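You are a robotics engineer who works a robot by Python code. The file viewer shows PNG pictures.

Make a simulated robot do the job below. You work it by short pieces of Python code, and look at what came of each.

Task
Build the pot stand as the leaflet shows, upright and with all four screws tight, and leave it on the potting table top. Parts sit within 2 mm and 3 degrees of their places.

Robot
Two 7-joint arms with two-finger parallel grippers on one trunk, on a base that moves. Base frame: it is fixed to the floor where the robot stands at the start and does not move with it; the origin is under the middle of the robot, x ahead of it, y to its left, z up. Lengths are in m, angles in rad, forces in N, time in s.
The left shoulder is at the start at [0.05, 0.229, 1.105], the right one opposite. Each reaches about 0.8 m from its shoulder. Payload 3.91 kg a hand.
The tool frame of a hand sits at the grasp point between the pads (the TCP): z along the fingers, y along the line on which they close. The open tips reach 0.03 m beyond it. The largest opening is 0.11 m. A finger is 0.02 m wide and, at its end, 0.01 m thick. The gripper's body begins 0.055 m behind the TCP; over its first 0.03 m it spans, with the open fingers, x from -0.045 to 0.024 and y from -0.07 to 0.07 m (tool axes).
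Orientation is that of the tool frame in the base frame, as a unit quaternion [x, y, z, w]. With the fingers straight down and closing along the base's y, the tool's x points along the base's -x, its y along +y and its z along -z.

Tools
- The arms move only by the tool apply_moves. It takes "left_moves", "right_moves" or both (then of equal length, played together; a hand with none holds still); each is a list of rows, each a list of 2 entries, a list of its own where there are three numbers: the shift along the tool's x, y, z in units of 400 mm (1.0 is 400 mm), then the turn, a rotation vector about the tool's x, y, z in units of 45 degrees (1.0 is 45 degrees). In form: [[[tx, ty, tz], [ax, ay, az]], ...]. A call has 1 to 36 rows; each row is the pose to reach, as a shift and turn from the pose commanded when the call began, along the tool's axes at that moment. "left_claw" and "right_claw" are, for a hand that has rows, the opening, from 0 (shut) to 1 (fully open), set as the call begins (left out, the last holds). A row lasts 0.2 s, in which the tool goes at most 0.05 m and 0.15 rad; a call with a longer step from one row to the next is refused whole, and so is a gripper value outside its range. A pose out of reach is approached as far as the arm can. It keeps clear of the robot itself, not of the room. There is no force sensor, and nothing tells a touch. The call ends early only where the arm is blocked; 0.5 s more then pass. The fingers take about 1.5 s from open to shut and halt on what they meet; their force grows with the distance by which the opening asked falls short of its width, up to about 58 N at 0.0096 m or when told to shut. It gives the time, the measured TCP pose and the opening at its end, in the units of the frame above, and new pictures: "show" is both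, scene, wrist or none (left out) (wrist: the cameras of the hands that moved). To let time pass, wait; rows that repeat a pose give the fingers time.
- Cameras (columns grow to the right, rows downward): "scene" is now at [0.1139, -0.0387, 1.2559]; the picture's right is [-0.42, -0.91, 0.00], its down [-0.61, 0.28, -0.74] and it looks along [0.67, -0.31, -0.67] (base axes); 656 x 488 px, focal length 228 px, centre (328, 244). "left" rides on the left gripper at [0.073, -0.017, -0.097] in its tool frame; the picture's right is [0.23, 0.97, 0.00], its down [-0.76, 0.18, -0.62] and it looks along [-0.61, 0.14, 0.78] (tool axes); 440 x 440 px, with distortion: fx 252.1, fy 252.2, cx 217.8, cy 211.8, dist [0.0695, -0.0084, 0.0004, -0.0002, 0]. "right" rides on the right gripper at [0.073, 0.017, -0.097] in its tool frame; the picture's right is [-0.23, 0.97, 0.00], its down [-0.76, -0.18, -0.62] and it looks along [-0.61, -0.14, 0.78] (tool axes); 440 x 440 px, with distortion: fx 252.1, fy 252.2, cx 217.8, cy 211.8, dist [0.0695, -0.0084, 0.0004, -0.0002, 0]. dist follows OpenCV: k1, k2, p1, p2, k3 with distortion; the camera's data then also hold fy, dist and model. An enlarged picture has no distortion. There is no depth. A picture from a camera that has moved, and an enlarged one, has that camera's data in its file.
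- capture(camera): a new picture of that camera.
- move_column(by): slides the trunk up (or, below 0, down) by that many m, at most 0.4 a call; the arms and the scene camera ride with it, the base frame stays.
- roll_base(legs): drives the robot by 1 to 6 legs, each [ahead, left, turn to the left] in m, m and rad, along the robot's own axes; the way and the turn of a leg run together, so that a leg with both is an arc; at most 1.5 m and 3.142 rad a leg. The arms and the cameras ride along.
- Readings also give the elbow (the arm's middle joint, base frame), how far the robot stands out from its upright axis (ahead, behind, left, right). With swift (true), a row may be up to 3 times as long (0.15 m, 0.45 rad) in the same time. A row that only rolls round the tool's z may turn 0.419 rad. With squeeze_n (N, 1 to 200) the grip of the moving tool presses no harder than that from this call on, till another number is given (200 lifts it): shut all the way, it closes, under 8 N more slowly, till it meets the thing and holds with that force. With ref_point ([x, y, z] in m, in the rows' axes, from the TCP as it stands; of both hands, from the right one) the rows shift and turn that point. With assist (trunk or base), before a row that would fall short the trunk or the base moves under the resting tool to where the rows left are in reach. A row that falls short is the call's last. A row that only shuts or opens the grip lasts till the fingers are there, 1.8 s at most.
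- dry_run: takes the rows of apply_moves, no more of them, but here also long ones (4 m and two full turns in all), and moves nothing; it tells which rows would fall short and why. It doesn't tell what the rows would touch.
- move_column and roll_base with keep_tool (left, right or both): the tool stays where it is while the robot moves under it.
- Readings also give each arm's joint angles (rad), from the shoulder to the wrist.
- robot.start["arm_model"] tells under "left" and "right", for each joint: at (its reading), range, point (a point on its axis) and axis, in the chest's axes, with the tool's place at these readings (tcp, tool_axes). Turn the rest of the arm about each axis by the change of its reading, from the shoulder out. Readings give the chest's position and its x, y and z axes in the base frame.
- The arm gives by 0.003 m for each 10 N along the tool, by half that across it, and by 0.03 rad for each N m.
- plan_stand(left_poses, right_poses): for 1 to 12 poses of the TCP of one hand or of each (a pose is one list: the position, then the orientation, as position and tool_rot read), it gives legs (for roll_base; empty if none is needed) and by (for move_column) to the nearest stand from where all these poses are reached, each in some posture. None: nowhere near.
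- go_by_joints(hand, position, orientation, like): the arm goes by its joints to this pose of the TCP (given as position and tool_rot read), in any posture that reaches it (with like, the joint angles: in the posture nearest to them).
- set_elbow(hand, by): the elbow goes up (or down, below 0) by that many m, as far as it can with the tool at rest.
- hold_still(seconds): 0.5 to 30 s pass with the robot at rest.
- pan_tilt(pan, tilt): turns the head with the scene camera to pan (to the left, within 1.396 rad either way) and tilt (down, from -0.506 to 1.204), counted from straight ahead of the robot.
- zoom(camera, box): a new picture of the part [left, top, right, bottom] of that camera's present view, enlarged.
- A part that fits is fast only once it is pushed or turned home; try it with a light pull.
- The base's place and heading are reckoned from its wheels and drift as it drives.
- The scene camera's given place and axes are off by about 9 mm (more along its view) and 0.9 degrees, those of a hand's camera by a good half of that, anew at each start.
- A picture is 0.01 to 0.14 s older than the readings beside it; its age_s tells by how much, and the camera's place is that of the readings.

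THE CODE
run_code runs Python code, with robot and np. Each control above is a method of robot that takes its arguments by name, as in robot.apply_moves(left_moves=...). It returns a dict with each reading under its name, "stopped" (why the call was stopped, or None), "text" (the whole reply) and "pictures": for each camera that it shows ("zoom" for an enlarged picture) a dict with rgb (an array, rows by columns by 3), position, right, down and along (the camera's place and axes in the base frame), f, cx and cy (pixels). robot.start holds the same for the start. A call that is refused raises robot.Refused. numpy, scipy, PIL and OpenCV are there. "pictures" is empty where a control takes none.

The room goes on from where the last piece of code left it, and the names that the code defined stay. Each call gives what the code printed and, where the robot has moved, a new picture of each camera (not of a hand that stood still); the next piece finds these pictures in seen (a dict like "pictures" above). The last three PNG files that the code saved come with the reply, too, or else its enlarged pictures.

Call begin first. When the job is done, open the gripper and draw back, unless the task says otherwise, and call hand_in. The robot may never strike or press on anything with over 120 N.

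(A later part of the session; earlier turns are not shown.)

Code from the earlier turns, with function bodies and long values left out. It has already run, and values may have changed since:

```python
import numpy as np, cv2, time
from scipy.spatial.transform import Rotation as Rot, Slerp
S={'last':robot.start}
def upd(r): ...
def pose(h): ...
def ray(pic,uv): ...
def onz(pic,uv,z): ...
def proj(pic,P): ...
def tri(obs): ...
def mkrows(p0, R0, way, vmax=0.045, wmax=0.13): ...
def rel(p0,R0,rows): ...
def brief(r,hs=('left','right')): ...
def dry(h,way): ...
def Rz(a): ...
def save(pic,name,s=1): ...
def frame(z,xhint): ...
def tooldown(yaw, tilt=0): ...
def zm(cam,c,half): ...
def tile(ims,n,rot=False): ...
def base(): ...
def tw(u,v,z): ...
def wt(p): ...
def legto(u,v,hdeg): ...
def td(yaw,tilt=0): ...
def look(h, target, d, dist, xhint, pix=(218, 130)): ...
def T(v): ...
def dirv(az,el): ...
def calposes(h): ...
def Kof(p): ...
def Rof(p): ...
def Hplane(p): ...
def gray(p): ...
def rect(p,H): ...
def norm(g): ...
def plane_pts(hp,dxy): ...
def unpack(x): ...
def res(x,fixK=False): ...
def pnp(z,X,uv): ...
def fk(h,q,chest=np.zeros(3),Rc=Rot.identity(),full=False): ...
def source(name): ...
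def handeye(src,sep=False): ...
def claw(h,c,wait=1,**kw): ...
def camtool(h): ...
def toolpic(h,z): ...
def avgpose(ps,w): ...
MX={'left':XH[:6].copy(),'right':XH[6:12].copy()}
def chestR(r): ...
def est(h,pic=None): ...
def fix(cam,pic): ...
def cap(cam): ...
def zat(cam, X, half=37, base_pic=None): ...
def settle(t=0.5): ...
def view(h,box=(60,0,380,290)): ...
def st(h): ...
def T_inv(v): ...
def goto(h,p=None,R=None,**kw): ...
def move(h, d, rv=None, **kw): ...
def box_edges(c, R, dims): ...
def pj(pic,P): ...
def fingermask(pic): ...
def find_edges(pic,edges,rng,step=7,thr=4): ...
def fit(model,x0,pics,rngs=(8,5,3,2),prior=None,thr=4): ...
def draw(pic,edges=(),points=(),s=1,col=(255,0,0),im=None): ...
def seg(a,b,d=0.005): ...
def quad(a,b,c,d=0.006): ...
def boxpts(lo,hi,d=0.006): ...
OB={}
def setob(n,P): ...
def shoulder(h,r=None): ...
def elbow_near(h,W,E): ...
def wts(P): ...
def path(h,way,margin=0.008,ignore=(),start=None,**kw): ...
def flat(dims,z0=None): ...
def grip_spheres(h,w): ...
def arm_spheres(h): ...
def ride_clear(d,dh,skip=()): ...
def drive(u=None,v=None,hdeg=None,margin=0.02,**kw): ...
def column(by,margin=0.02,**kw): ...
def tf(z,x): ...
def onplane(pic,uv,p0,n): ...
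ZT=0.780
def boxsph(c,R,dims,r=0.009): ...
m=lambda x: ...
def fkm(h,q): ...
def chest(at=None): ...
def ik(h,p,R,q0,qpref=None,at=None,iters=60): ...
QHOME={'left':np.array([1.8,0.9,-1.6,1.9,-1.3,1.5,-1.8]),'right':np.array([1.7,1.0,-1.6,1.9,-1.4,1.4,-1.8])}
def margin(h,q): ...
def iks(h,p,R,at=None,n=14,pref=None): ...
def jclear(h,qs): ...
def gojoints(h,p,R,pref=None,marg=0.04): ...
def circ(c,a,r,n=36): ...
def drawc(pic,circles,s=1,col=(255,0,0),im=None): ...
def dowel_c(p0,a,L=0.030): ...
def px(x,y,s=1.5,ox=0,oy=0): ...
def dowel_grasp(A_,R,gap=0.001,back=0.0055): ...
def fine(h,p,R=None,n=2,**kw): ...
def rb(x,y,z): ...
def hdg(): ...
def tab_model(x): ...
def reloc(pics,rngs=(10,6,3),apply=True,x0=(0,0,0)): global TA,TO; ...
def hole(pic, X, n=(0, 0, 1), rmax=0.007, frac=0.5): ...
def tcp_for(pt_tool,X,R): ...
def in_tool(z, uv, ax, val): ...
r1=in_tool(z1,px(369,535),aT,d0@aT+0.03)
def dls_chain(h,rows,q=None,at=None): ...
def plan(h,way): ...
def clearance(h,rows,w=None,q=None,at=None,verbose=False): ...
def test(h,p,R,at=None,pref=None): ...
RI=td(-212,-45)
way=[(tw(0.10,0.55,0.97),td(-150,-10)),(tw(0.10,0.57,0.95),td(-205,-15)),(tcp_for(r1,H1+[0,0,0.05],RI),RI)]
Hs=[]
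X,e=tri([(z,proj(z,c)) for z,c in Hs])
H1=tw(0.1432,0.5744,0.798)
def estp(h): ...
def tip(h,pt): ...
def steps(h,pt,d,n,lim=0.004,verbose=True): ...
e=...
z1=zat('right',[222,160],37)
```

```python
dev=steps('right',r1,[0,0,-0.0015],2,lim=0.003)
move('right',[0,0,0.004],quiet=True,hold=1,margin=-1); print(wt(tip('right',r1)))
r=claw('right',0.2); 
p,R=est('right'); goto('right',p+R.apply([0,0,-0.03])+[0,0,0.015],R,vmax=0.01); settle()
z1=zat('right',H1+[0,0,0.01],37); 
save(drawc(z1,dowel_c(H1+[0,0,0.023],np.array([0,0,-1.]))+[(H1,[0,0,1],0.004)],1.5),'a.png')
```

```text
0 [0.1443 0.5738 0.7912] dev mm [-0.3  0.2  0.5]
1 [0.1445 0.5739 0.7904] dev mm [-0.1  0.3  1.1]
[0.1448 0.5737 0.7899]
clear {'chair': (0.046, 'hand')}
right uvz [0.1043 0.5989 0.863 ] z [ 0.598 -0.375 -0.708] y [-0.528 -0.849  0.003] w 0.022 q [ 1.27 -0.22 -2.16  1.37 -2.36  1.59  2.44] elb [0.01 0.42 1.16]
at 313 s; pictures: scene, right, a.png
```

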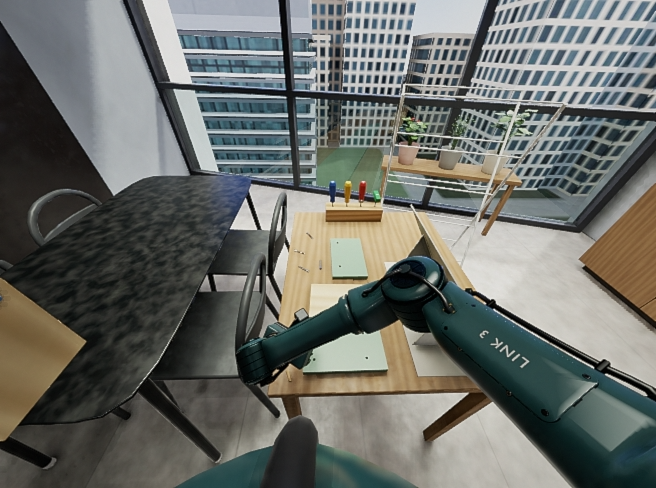

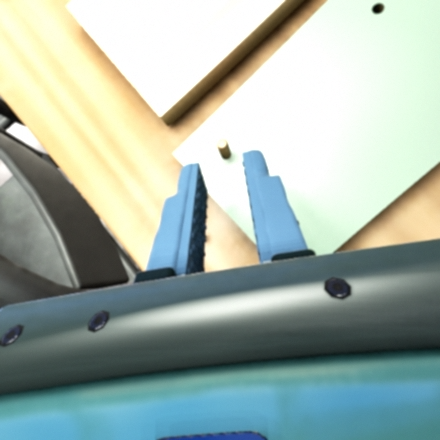

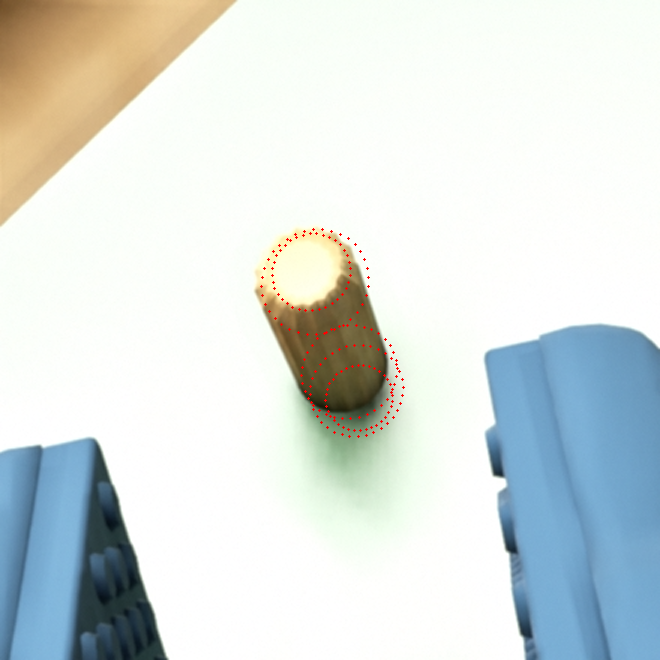

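```python
way=[(tw(0.11,0.58,0.93),td(-205,-10)),(tw(0.12,0.575,0.93),td(-100,0)),(tw(0.1432,0.5744,0.90),td(-20,0))]
plan('right',way+[(tw(0.1432,0.5744,0.84),td(-20,0))])
r=path('right',way,claw=0,squeeze_n=30); settle()
z1=zat('right',H1+[0,0,0.01],37)
fine('right',H1+[0,0,0.057],td(-20,0))
TIP=np.array([0,0,0.03])
dev=steps('right',TIP,[0,0,-0.002],12,lim=0.011)
save(drawc(z1,dowel_c(H1+[0,0,0.0225],np.array([0,0,-1.]))+[(H1,[0,0,1],0.004)],1.5),'a.png')
```

```text
end q [ 1.3   0.04 -1.98  1.16 -1.67  1.09 -1.62] min margin 0.23 elb [0.02 0.34 1.17]
right hand would fall short: row 30, 31, 32, 33, 34 (row 30: joint 5, 6, 7 at its end (1 is at the shoulder); short by 0.002 m and 1.641 rad; another posture of the arm reaches the last pose; with assist the robot looks for a place from which the rows are in r {'chair': (0.051, 'hand')}
clear {'chair': (0.051, 'hand')}
Traceback (most recent call last):
  File "code78", line 3, in <module>
    r=path('right',way,claw=0,squeeze_n=30); settle()
  File "code41", line 47, in path
    r=_path0(h,way,start=(p0,R0),**kw)
  File "code36", line 9, in path
    if 'every row is in reach' not in t: raise RuntimeError(t)
                                         ^^^^^^^^^^^^^^^^^^^^^
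RuntimeError: right hand would fall short: row 30, 31 (row 30: joint 5, 6, 7 at its end (1 is at the shoulder); short by 0.002 m and 1.641 rad; another posture of the arm reaches the last pose; with assist the robot looks for a place from which the rows are in reach)
at 313 s; pictures: scene
```

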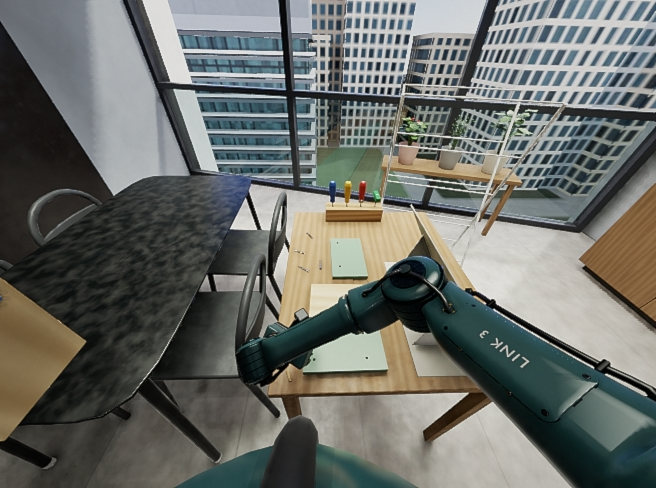

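```python
def rel(p0,R0,rows):
    out=[];prev=np.zeros(3)
    for p,R in rows:
        v=(R0.inv()*R).as_rotvec();n=np.linalg.norm(v)
        if n>1e-6:
            alt=v*(1-2*np.pi/n)
            if np.linalg.norm(alt-prev)<np.linalg.norm(v-prev): v=alt
        prev=v;out.append([(R0.inv().apply(p-p0)/0.4).tolist(),(v/(np.pi/4)).tolist()])
    return out
r=path('right',way,claw=0,squeeze_n=30); settle()
z1=zat('right',H1+[0,0,0.01],37)
fine('right',H1+[0,0,0.057],td(-20,0))
TIP=np.array([0,0,0.03])
dev=steps('right',TIP,[0,0,-0.002],12,lim=0.011)
save(drawc(z1,dowel_c(H1+[0,0,0.0225],np.array([0,0,-1.]))+[(H1,[0,0,1],0.004)],1.5),'a.png')
```

```text
clear {'chair': (0.051, 'hand')}
right uvz [0.1418 0.5738 0.9005] z [ 0.005  0.002 -1.   ] y [0.343 0.939 0.004] w 0.0009 q [ 1.42  0.1  -1.93  1.31 -1.63  1.17 -1.56] elb [0.03 0.32 1.21]
right uvz [0.1433 0.5743 0.8548] z [-0.006  0.003 -1.   ] y [0.338 0.941 0.001] w 0.0009 q [ 1.33  0.06 -1.96  1.19 -1.66  1.12 -1.62] elb [0.02 0.34 1.18]
0 [0.1433 0.5745 0.8225] dev mm [ 0.2  0.1 -0.3]
1 [0.1438 0.5745 0.8209] dev mm [0.7 0.  0.1]
2 [0.143  0.5751 0.8206] dev mm [-0.1  0.6  1.7]
3 [0.1433 0.5752 0.8203] dev mm [0.2 0.7 3.4]
4 [0.1432 0.5754 0.8203] dev mm [0.1 1.  5.5]
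5 [0.1432 0.5755 0.8202] dev mm [0.1 1.  7.3]
6 [0.1432 0.5746 0.8189] dev mm [0.1 0.2 8.1]
7 [0.1428 0.575  0.8182] dev mm [-0.2  0.5  9.3]
8 [0.1427 0.575  0.8172] dev mm [-0.3  0.6 10.3]
9 [0.1439 0.5749 0.8159] dev mm [ 0.8  0.4 11.1]
at 327 s; pictures: scene, right, a.png
```

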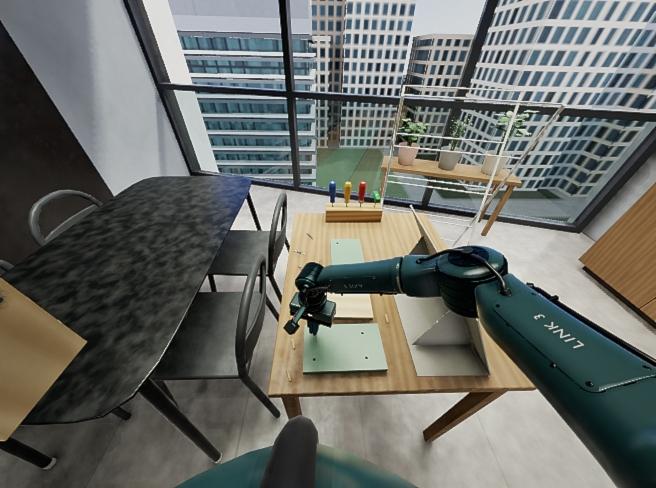

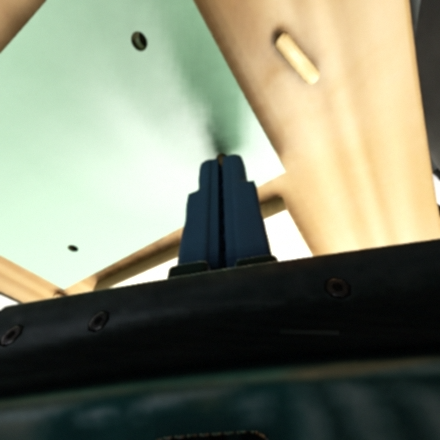

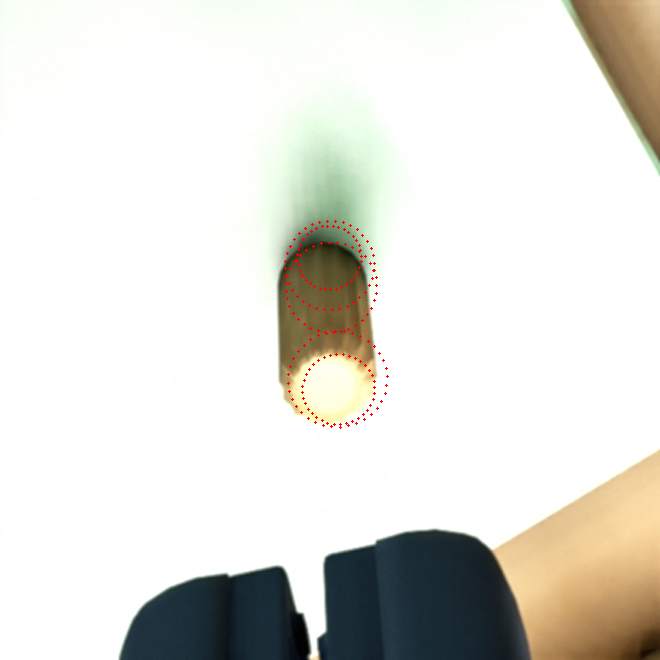

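```python
MX['right'][4]+=0.0004
dev=steps('right',TIP,[0,0,-0.002],2,lim=0.011)
move('right',[0,0,0.05],vmax=0.015); settle()
z1=zat('right',H1+[0,0,0.01],37)
save(drawc(z1,dowel_c(H1+[0,0,0.018],np.array([0,0,-1.]))[:2]+[(H1,[0,0,1],0.004)],1.5),'a.png')
```

```text
0 [0.1441 0.5747 0.8157] dev mm [ 0.2 -0.2  1.8]
1 [0.1439 0.5751 0.8155] dev mm [0.1 0.3 3.6]
right uvz [0.1445 0.5751 0.8828] z [-0.002  0.002 -1.   ] y [0.338 0.941 0.001] w 0.0009 q [ 1.38  0.08 -1.93  1.25 -1.64  1.16 -1.6 ] elb [0.03 0.33 1.19]
at 330 s; pictures: scene, right, a.png
```

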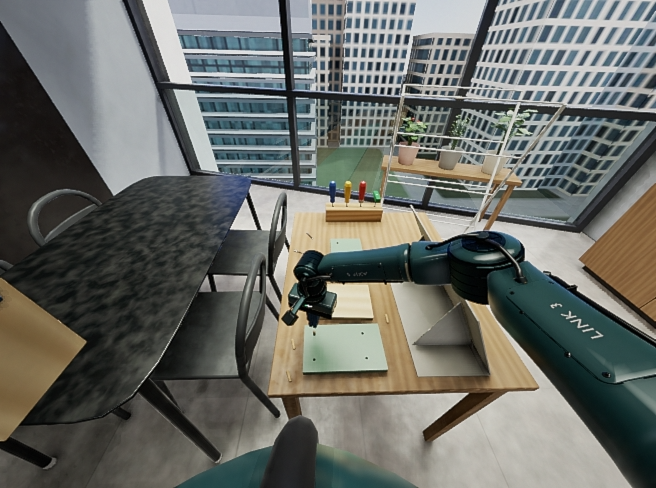

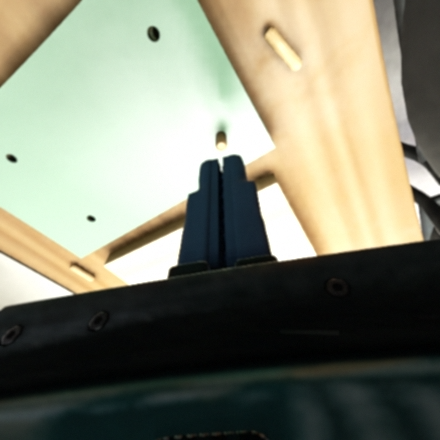

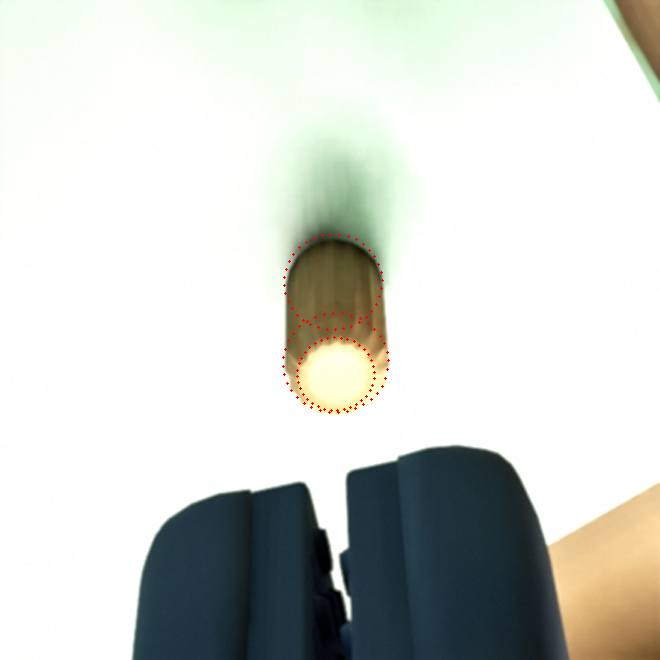

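```python
tg=tw(0.125,0.575,0.83)
pO,RO=look('right',tg,dirv(48,22),0.25,[0,0,-1],pix=(218,80))
print(wt(pO))
way=[(tw(0.05,0.47,0.93),td(20,20)),(pO,RO)]
plan('right',way); r=path('right',way)
RS=td(0.6,0); hS=np.array([0,0,0.175])
way=[(tw(0.0,0.80,1.15),td(0,0)),(tw(0.12,0.60,1.13),RS),(tcp_for(hS,H1+[0,0,0.045],RS),RS)]
plan('left',way+[(tcp_for(hS,H1,RS),RS)])
```

```text
[0.0607 0.4846 0.9326]
  end q [ 0.77  0.96 -1.53  2.15 -2.86  0.46 -2.24] min margin 0.0 elb [-0.15  0.09  1.12]
every row is in reach {'leaflet': (0.046, 'arm')}
clear {'leaflet': (0.046, 'arm')}
right uvz [0.0592 0.4855 0.9314] z [ 0.533  0.653 -0.538] y [-0.765  0.643  0.023] w 0.0009 q [ 0.55  0.94 -1.28  2.15 -2.86  0.48 -2.52] elb [-0.18  0.1   1.09]
  end q [ 1.67  0.2  -2.01  1.49 -1.43  1.16 -1.86] min margin 0.02 elb [0.04 0.83 1.28]
every row is in reach {}
at 333 s; pictures: scene, right
```

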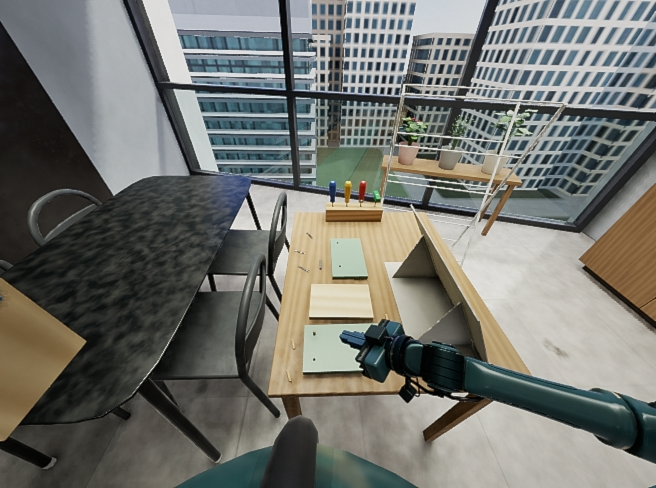

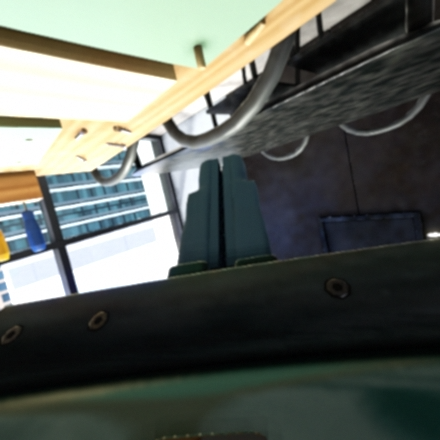

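```python
r=path('left',way); settle()
zr=view('right',(90,0,350,260)); zs=zat('scene',H1+[0,0,0.1],70); zl=view('left',(100,0,360,280))
pl,Rl=zl['tcp']
mS=lambda x:box_edges(pl+Rl.apply(x[:3]),Rl*Rot.from_rotvec(x[3:6]),[0.13,0.018,0.2])
x0=[0.035,0,0.075,0,0,0]
save(tile([draw(z,mS(np.array(x0))) for z in (zr,zl,zs)],3),'b.png')
xS=fit(mS,x0,[zr],rngs=(8,4,2),prior=[.01,.001,.01,.05,.005,.01]);print(xS)
save(draw(zr,mS(xS),s=2),'a.png')
```

```text
left uvz [0.1418 0.5747 1.0172] z [ 0.002  0.001 -1.   ] y [-0.005  1.     0.001] w 0.0178 q [ 1.77  0.21 -2.01  1.54 -1.35  1.19 -1.87] elb [0.04 0.84 1.31]
n 116 med px 0.22
[ 0.0364 -0.0027  0.0762 -0.0557 -0.024   0.0005]
at 338 s; pictures: scene, left, b.png, a.png
```

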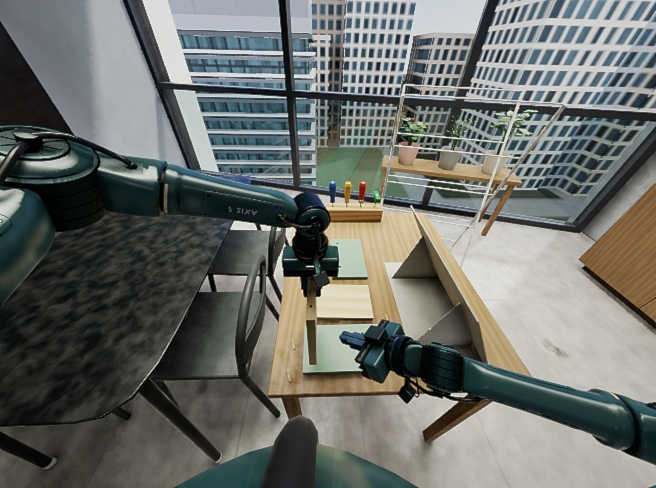

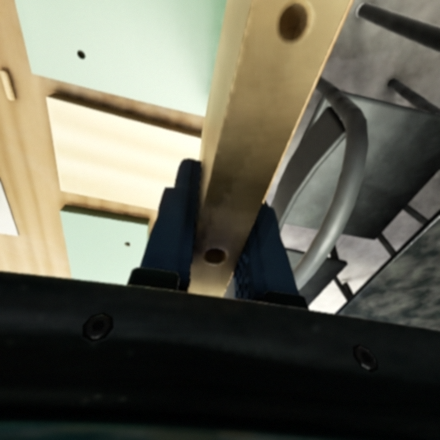

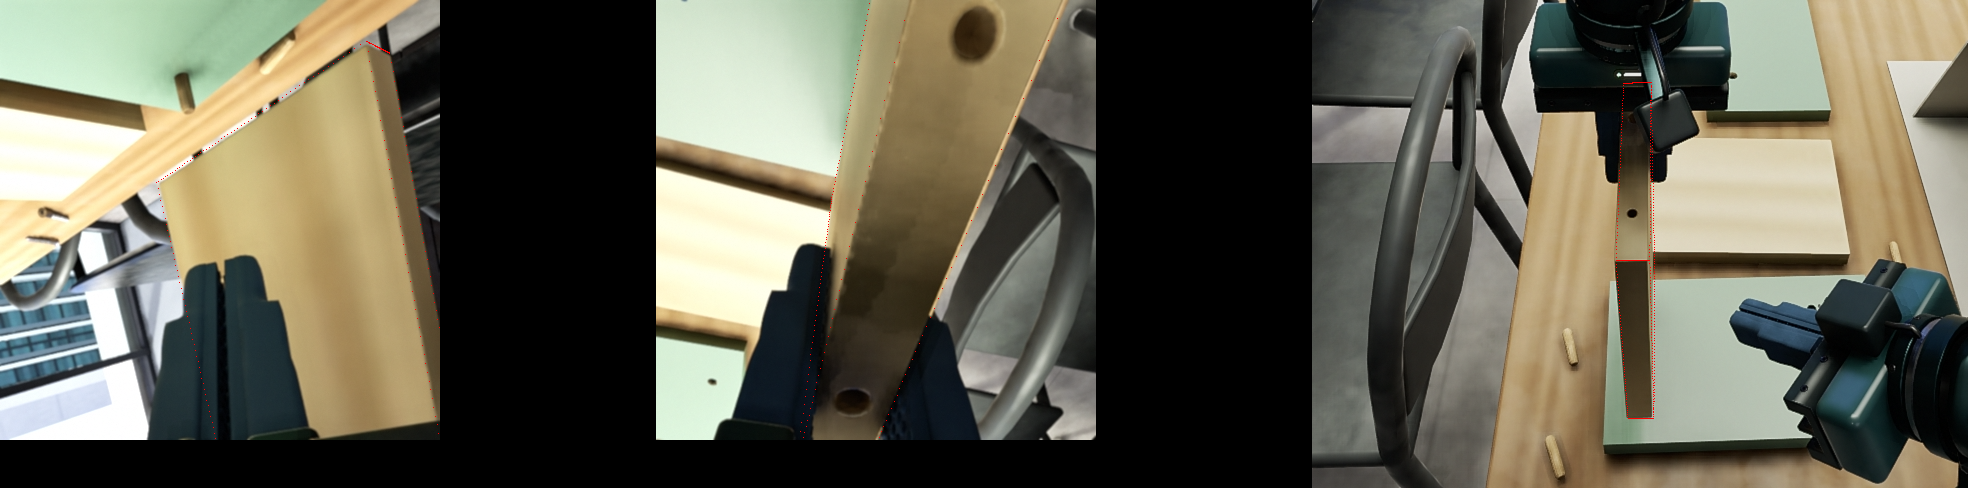

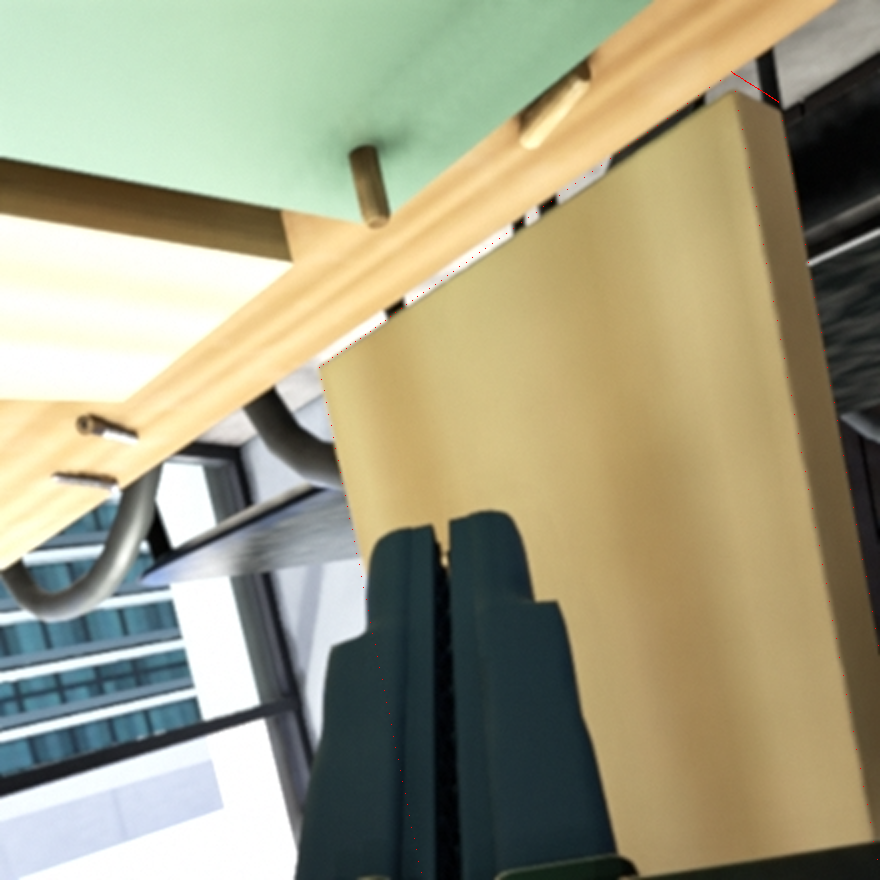

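```python
fine('left',tcp_for(hS,H1+[0,0,0.026],RS),RS); settle()
zl=view('left',(100,0,360,280)); pl,Rl=zl['tcp']
za=zat('right',pl+Rl.apply([-0.015,0,0.172]),37); zb=zat('right',pl+Rl.apply([0.10,0,0.165]),37); zr=view('right',(90,0,350,260))
zs=zat('scene',pl+Rl.apply([0.10,0,0.09]),42)
x0=np.array([0.035,0,0.075,0,0,0])
xS=fit(mS,x0,[za,zb,zr],rngs=(12,6,3),prior=[.003,.0001,.003,.002,.005,.002]);print(xS)
dc=dowel_c(H1+[0,0,0.018],np.array([0,0,-1.]))[:2]+[(H1,[0,0,1],0.004)]
save(tile([drawc(z,dc,1.5,im=draw(z,mS(xS),s=1.5)) for z in (za,zb)],2),'a.png'); save(tile([draw(z,mS(xS)) for z in (zl,zs)],2),'b.png',1.3)
```

```text
left uvz [0.1434 0.5738 0.999 ] z [-0.     0.002 -1.   ] y [-0.014  1.     0.002] w 0.0178 q [ 1.73  0.2  -2.02  1.51 -1.37  1.17 -1.87] elb [0.04 0.84 1.3 ]
n 295 med px 0.21
[ 0.0343  0.0028  0.0742  0.0297  0.0095 -0.0141]
at 340 s; pictures: scene, left, a.png, b.png
```

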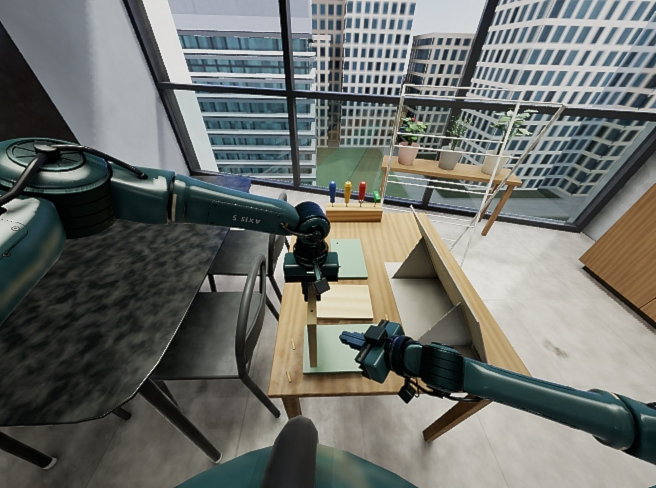

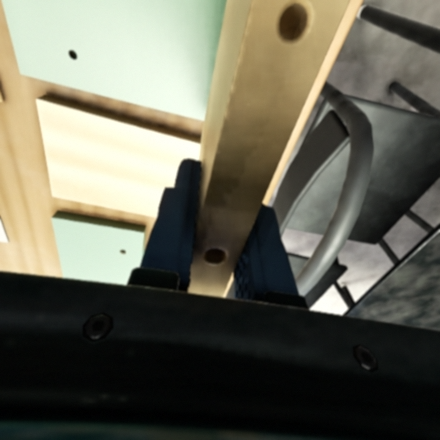

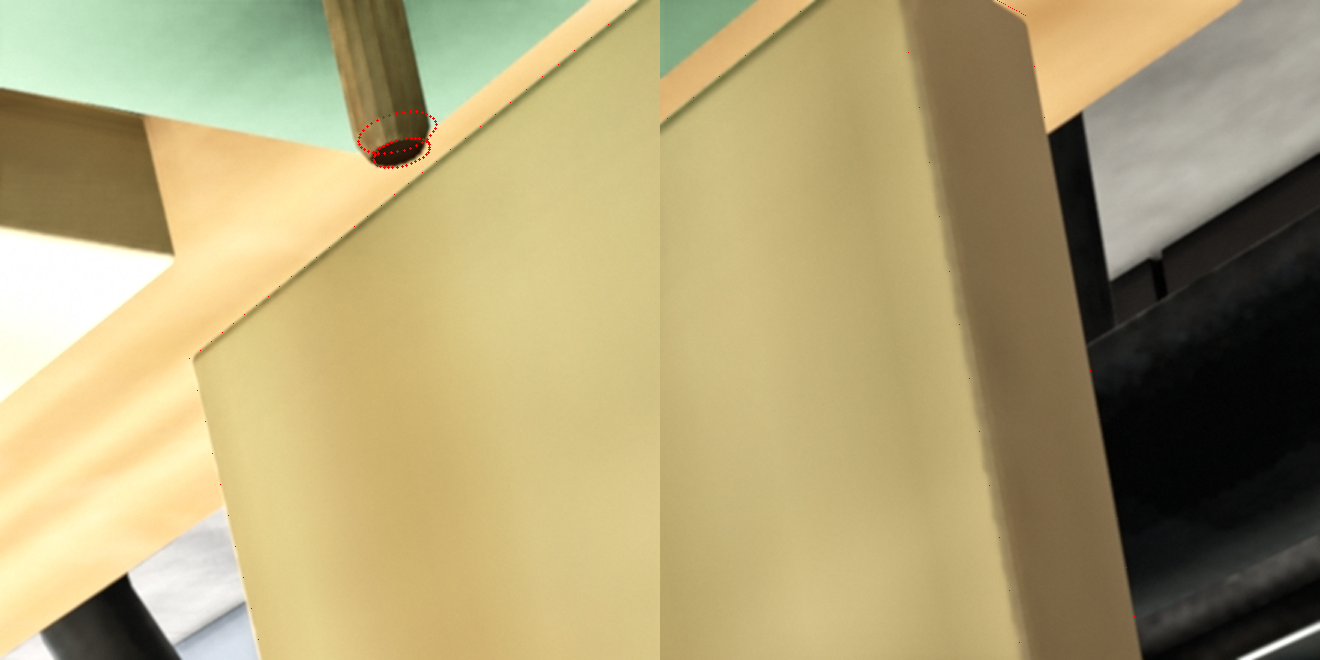

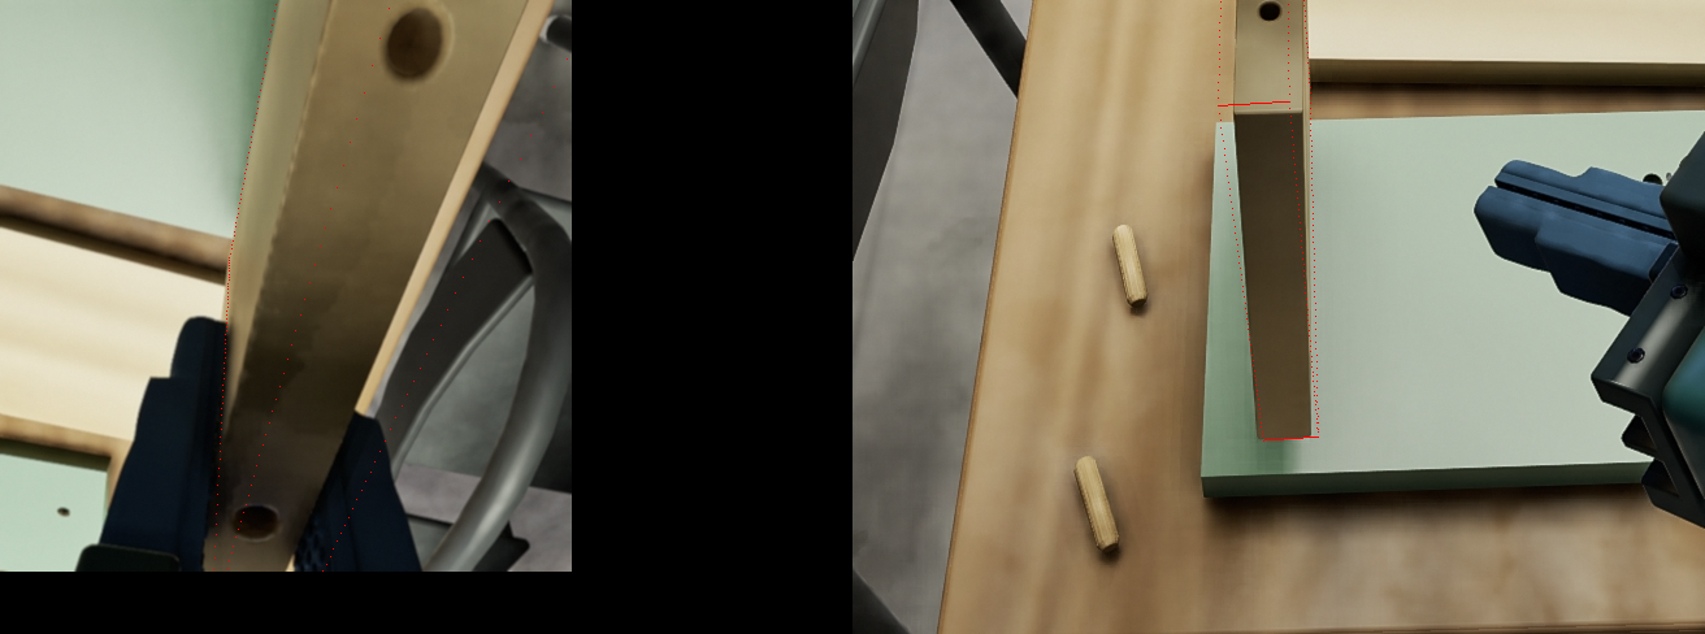

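```python
CH=0.0006
mS3=lambda x:box_edges(pl+Rl.apply([x[0],0,x[1]]),Rl*Rot.from_rotvec([0,x[2],0]),np.array([0.13,0.018,0.2])-CH)
for pics in ([za,zb,zr],[zs],[za,zb,zr,zs,zl]):
    x=fit(mS3,[0.035,0.075,0],pics,rngs=(12,6,3)); hh=np.array([x[0],0,x[1]])+Rot.from_rotvec([0,x[2],0]).apply([-0.035,0,0.1]); print(x,hh,wt(pl+Rl.apply(hh)))
dt=onz(za,px(398,153),0.816); print('dowel top',wt(dt))
mS4=lambda x:box_edges(pl+Rl.apply([x[0],x[3],x[1]]),Rl*Rot.from_rotvec([0,x[2],0]),np.array([0.13,0.018,0.2])-CH)
for pics in ([za,zb,zr],[zs],[zl]):
    x4=fit(mS4,np.r_[x,0],pics,rngs=(6,3),prior=[.002,.002,.005,.002]); print(x4)
save(tile([draw(z,mS3(x),s=1.5) for z in (za,zb)],2),'a.png'); save(tile([draw(z,mS3(x)) for z in (zl,zs)],2),'b.png',1.3)
```

```text
n 290 med px 0.29
[0.0354 0.0745 0.0005] [0.0004 0.     0.1745] [0.1435 0.5744 0.8242]
n 100 med px 0.6
[ 0.0494  0.0443 -0.0304] [0.0114 0.     0.1432] [0.1326 0.5742 0.8555]
n 452 med px 0.46
[ 0.0354  0.0745 -0.0001] [0.0004 0.     0.1745] [0.1435 0.5744 0.8242]
dowel top [0.1434 0.5741 0.816 ]
n 296 med px 0.24
[0.0352 0.0748 0.0004 0.0005]
n 98 med px 0.17
[ 0.0378  0.0693 -0.0074  0.0011]
n 109 med px 0.31
[ 0.0354  0.0749  0.0035 -0.    ]
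at 340 s; pictures: a.png, b.png
```

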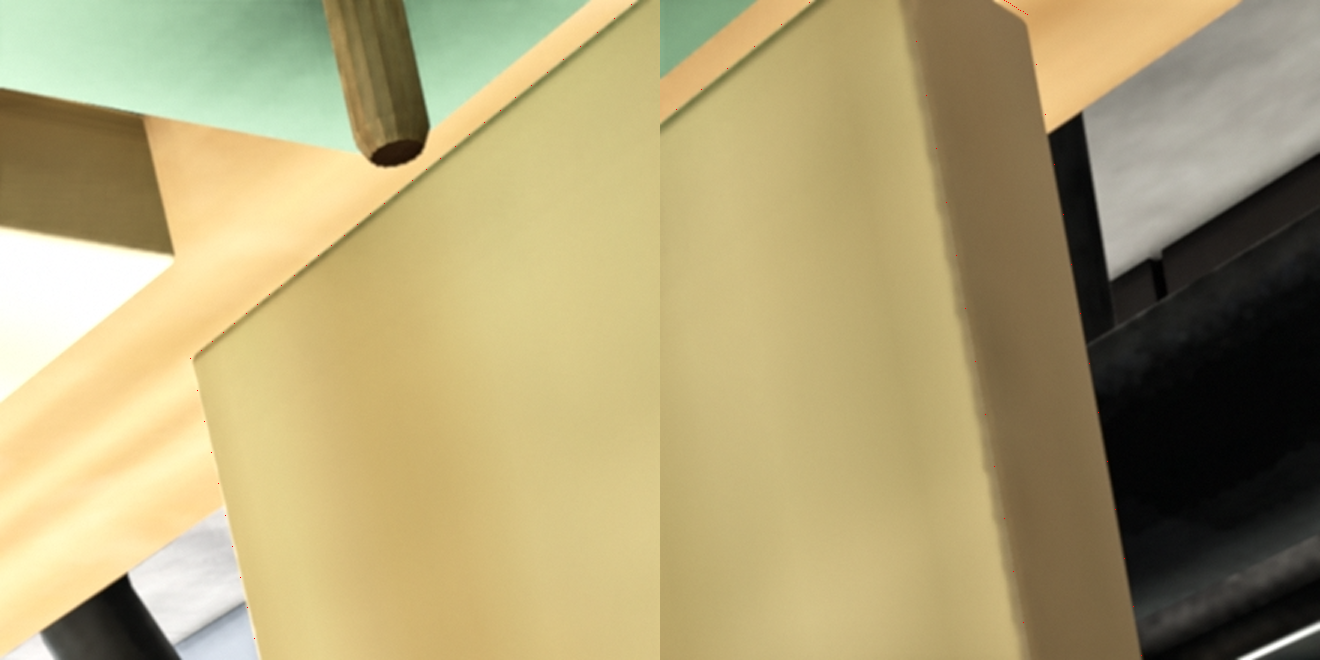

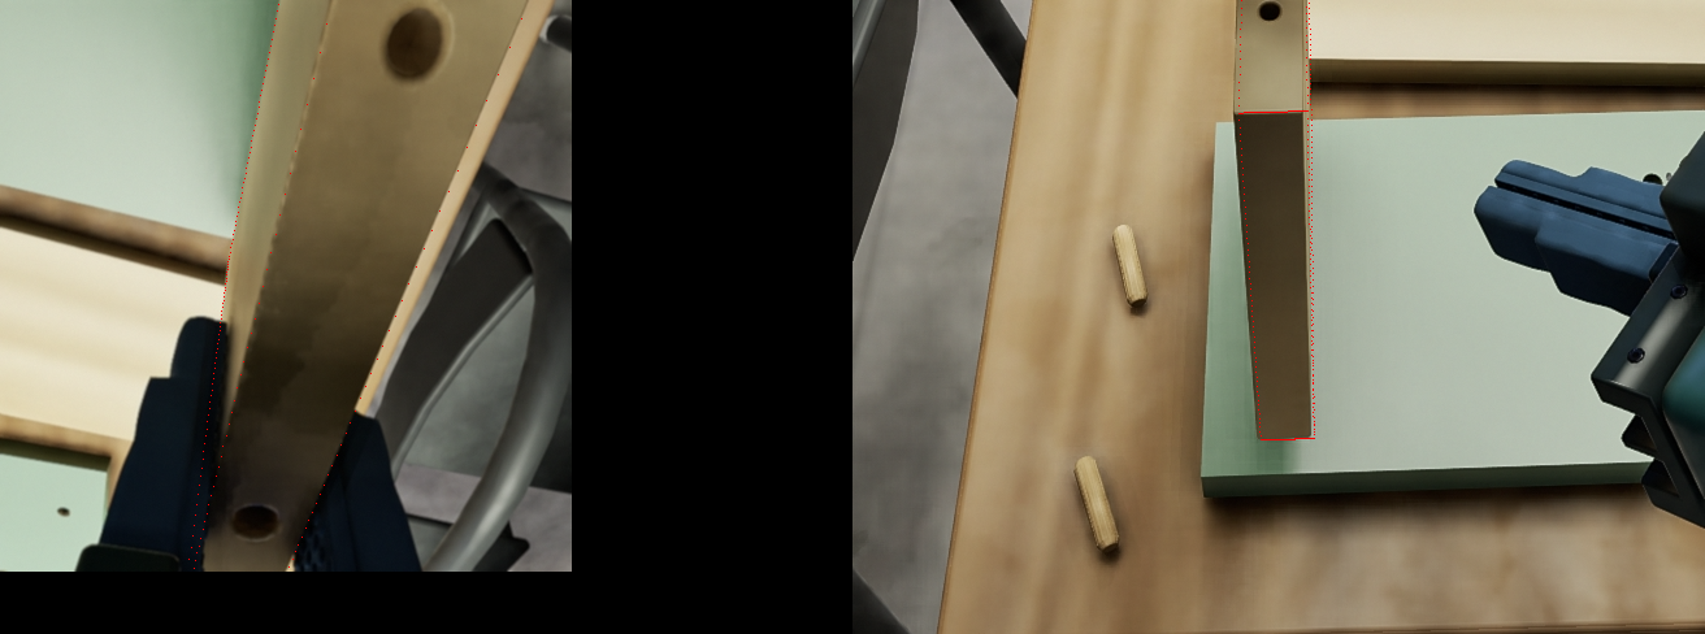

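```python
AD=np.array([0.13,0.22,0.018])
zs2=zat('scene',tw(0.10,0.5,0.8),50); zl2=view('left',(0,0,300,280))
xA=fit(flat(AD),[0.108,0.494,0.01],[zr,zs2,zl2],rngs=(6,3)); print(xA,np.degrees(xA[2]))
yS=T_inv(Rl.apply([0,1,0])); dyaw=xA[2]-np.arctan2(-yS[0],yS[1]); print('dyaw',dyaw)
hS=np.array([0.0004,0.0003,0.1745])
move('left',[0,-0.0005,-0.004],[0,0,dyaw],quiet=True,hold=1); print(wt(tip('left',hS)))
dev=steps('left',hS,[0,0,-0.002],10,lim=0.005)
za=zat('right',H1+[0,0,0.01],50); save(za,'a.png',1.5)
```

```text
n 252 med px 0.36
[0.1091 0.4931 0.0097] 0.5576401296441618
dyaw -0.004673558651012617
[0.1447 0.5743 0.8199]
0 [0.1445 0.5747 0.8184] dev mm [-0.2  0.4  0.4]
1 [0.1441 0.5741 0.816 ] dev mm [-0.6 -0.2  0. ]
2 [0.1442 0.574  0.8136] dev mm [-0.5 -0.3 -0.3]
3 [0.1445 0.5745 0.8135] dev mm [-0.2  0.2  1.5]
4 [0.1433 0.5739 0.8127] dev mm [-1.4 -0.3  2.7]
5 [0.1444 0.5736 0.8112] dev mm [-0.3 -0.7  3.2]
6 [0.1444 0.5739 0.8103] dev mm [-0.3 -0.4  4.4]
7 [0.1446 0.5736 0.8089] dev mm [-0.  -0.7  5. ]
at 345 s; pictures: scene, left, a.png
```

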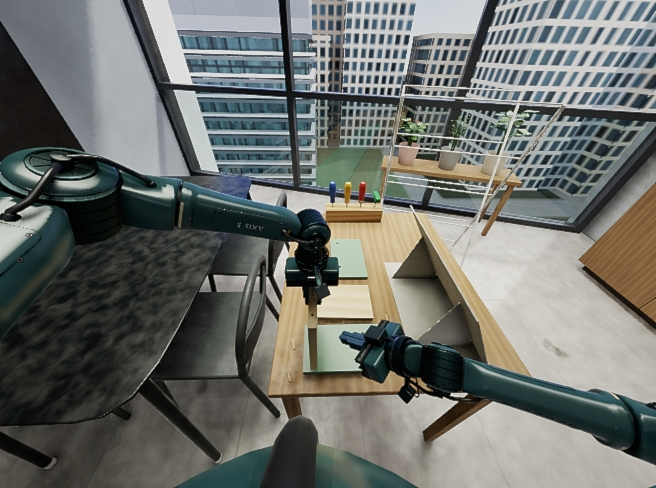

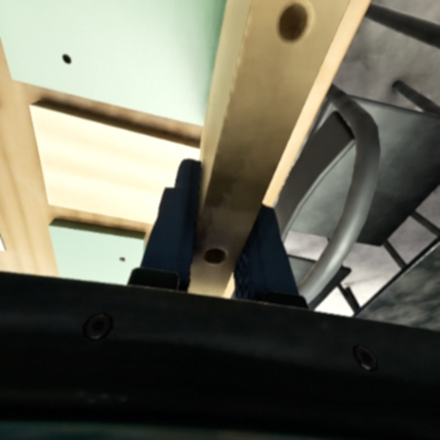

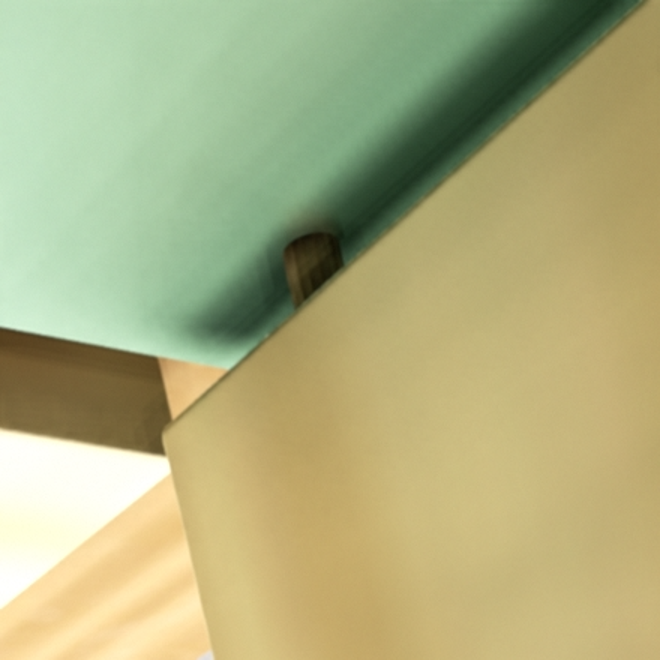

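```python
for k in range(11):
    t0=tip('left',hS); move('left',[0,0,-0.002],quiet=True,hold=1,check=False); t1=tip('left',hS); print(k,wt(t1))
    if t1[2]<0.7995 and t0[2]-t1[2]<0.0004: break
za=zat('right',tw(0.11,0.565,0.80),75); save(za,'a.png',1.5); save(view('left',(100,0,360,280)),'b.png')
```

```text
0 [0.1441 0.5747 0.8083]
1 [0.1438 0.5735 0.8078]
2 [0.1436 0.5736 0.8071]
3 [0.1446 0.5742 0.8064]
4 [0.1438 0.5745 0.8051]
5 [0.144  0.5747 0.8031]
6 [0.1439 0.5747 0.8025]
7 [0.1439 0.5738 0.8022]
8 [0.1439 0.5742 0.8014]
9 [0.1441 0.573  0.801 ]
10 [0.1444 0.5726 0.7996]
at 350 s; pictures: scene, left, a.png, b.png
```

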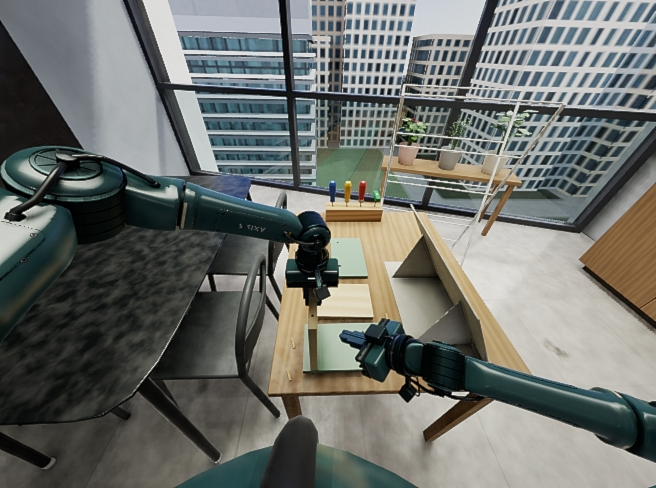

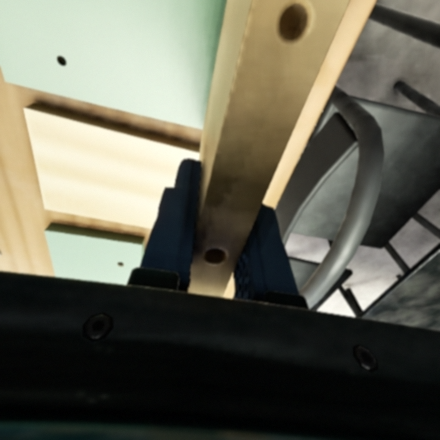

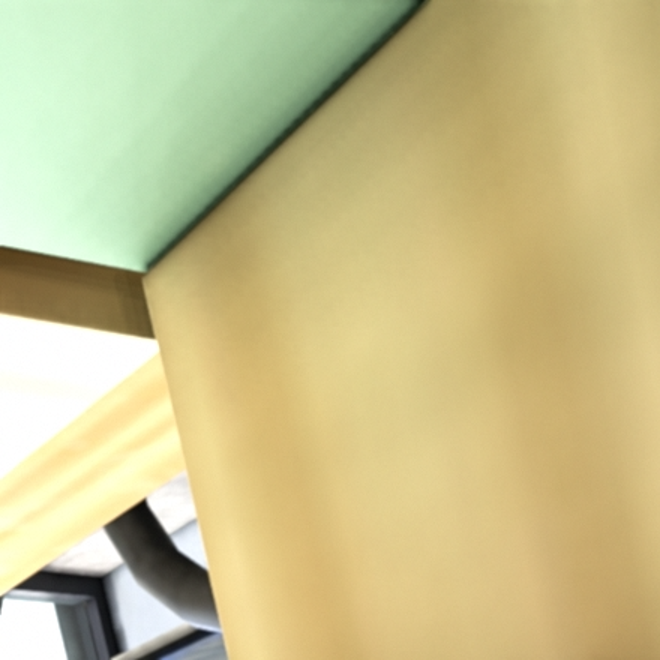

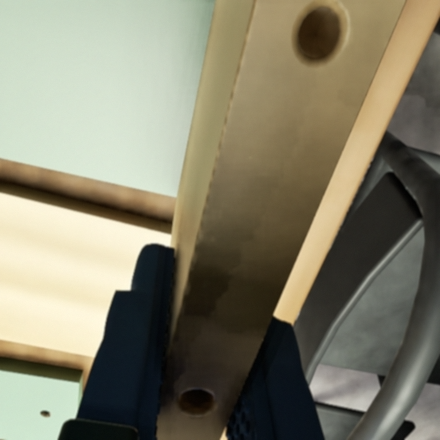

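```python
for k in range(3):
    move('left',[0,0,-0.002],quiet=True,hold=2,check=False); print(k,wt(tip('left',hS)))
move('left',[0,0,0.019],vmax=0.005,hold=2); print(wt(tip('left',hS)))
za=zat('right',tw(0.11,0.565,0.80),75); save(za,'a.png',1.5); zs=zat('scene',tw(0.045,0.574,0.80),20); save(zs,'b.png')
```

```text
0 [0.1437 0.5727 0.7989]
1 [0.1438 0.5734 0.7984]
2 [0.1454 0.5732 0.7986]
left uvz [0.1445 0.5731 0.9733] z [ 0.008  0.    -1.   ] y [-0.003  1.     0.   ] w 0.0178 q [ 1.71  0.18 -2.06  1.5  -1.39  1.12 -1.87] elb [0.04 0.83 1.29]
[0.1458 0.5731 0.7986]
at 354 s; pictures: scene, a.png, b.png
```

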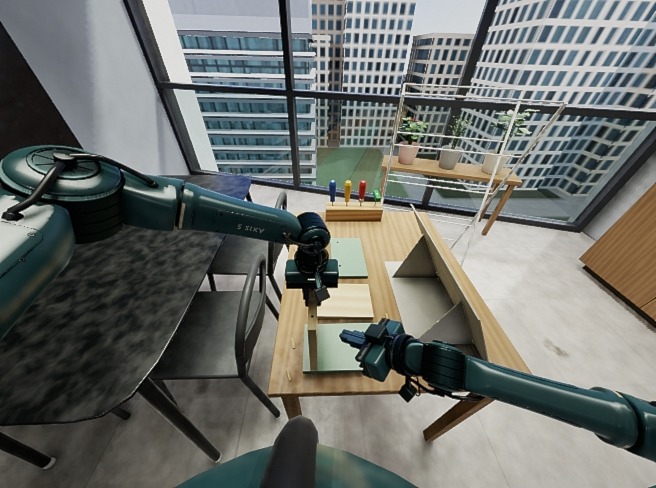

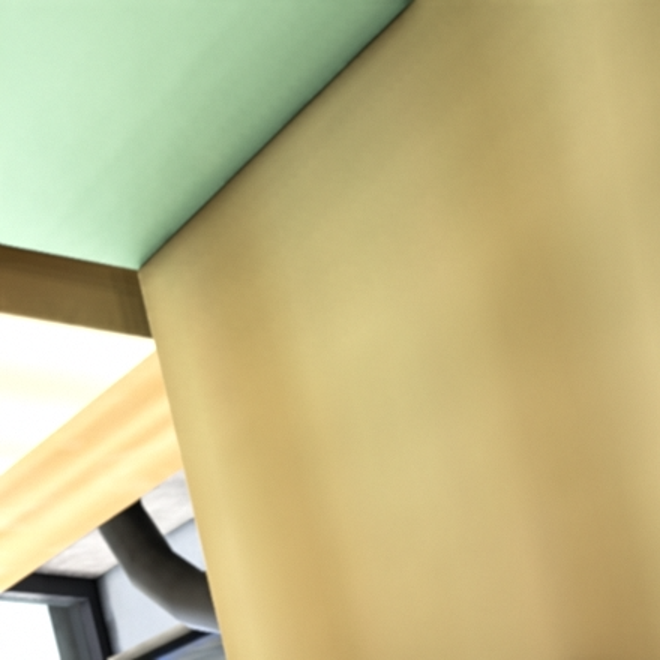

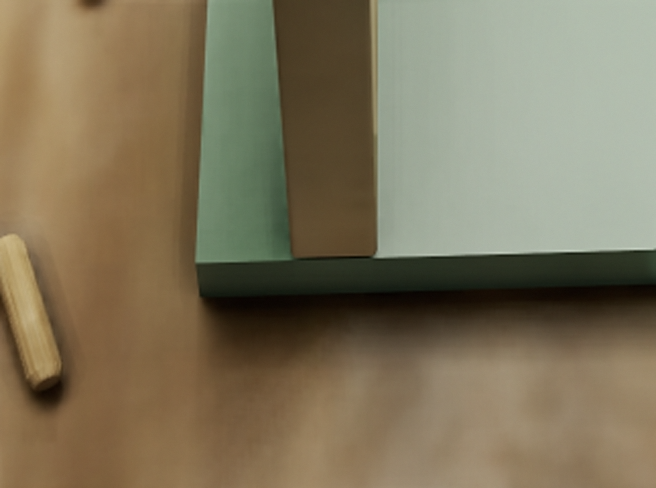

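```python
def Lfit(verbose=True):
    zs=zat('scene',tw(0.10,0.5,0.85),60); zr=view('right',(40,0,400,260)); zl=view('left',(0,0,300,280))
    return zs,zr,zl
zs,zr,zl=Lfit(); xA=fit(flat(AD),xA,[zr,zs,zl],rngs=(6,3)); st('left'); print(xA)
move('left',[0,0,0.003],hold=1,quiet=True)
move('left',[0,0,0],[0,0,np.radians(-4)],wmax=0.02,hold=1)
zs,zr,zl=Lfit(); xA2=fit(flat(AD),xA,[zr,zs,zl],rngs=(14,8,4,2)); print(xA2)
save(draw(zs,flat(AD)(xA)),'a.png')
```

```text
n 202 med px 0.51
left uvz [0.1445 0.5731 0.9733] z [ 0.008  0.    -1.   ] y [-0.003  1.     0.   ] w 0.0178 q [ 1.71  0.18 -2.06  1.5  -1.39  1.12 -1.87] elb [0.04 0.83 1.29]
[0.1098 0.4932 0.008 ]
left uvz [0.1451 0.5745 0.9725] z [ 0.006 -0.    -1.   ] y [0.063 0.998 0.   ] w 0.0178 q [ 1.7   0.18 -2.06  1.5  -1.4   1.12 -1.94] elb [0.04 0.83 1.29]
n 201 med px 0.39
[ 0.1053  0.4955 -0.0457]
at 356 s; pictures: scene, left, a.png
```

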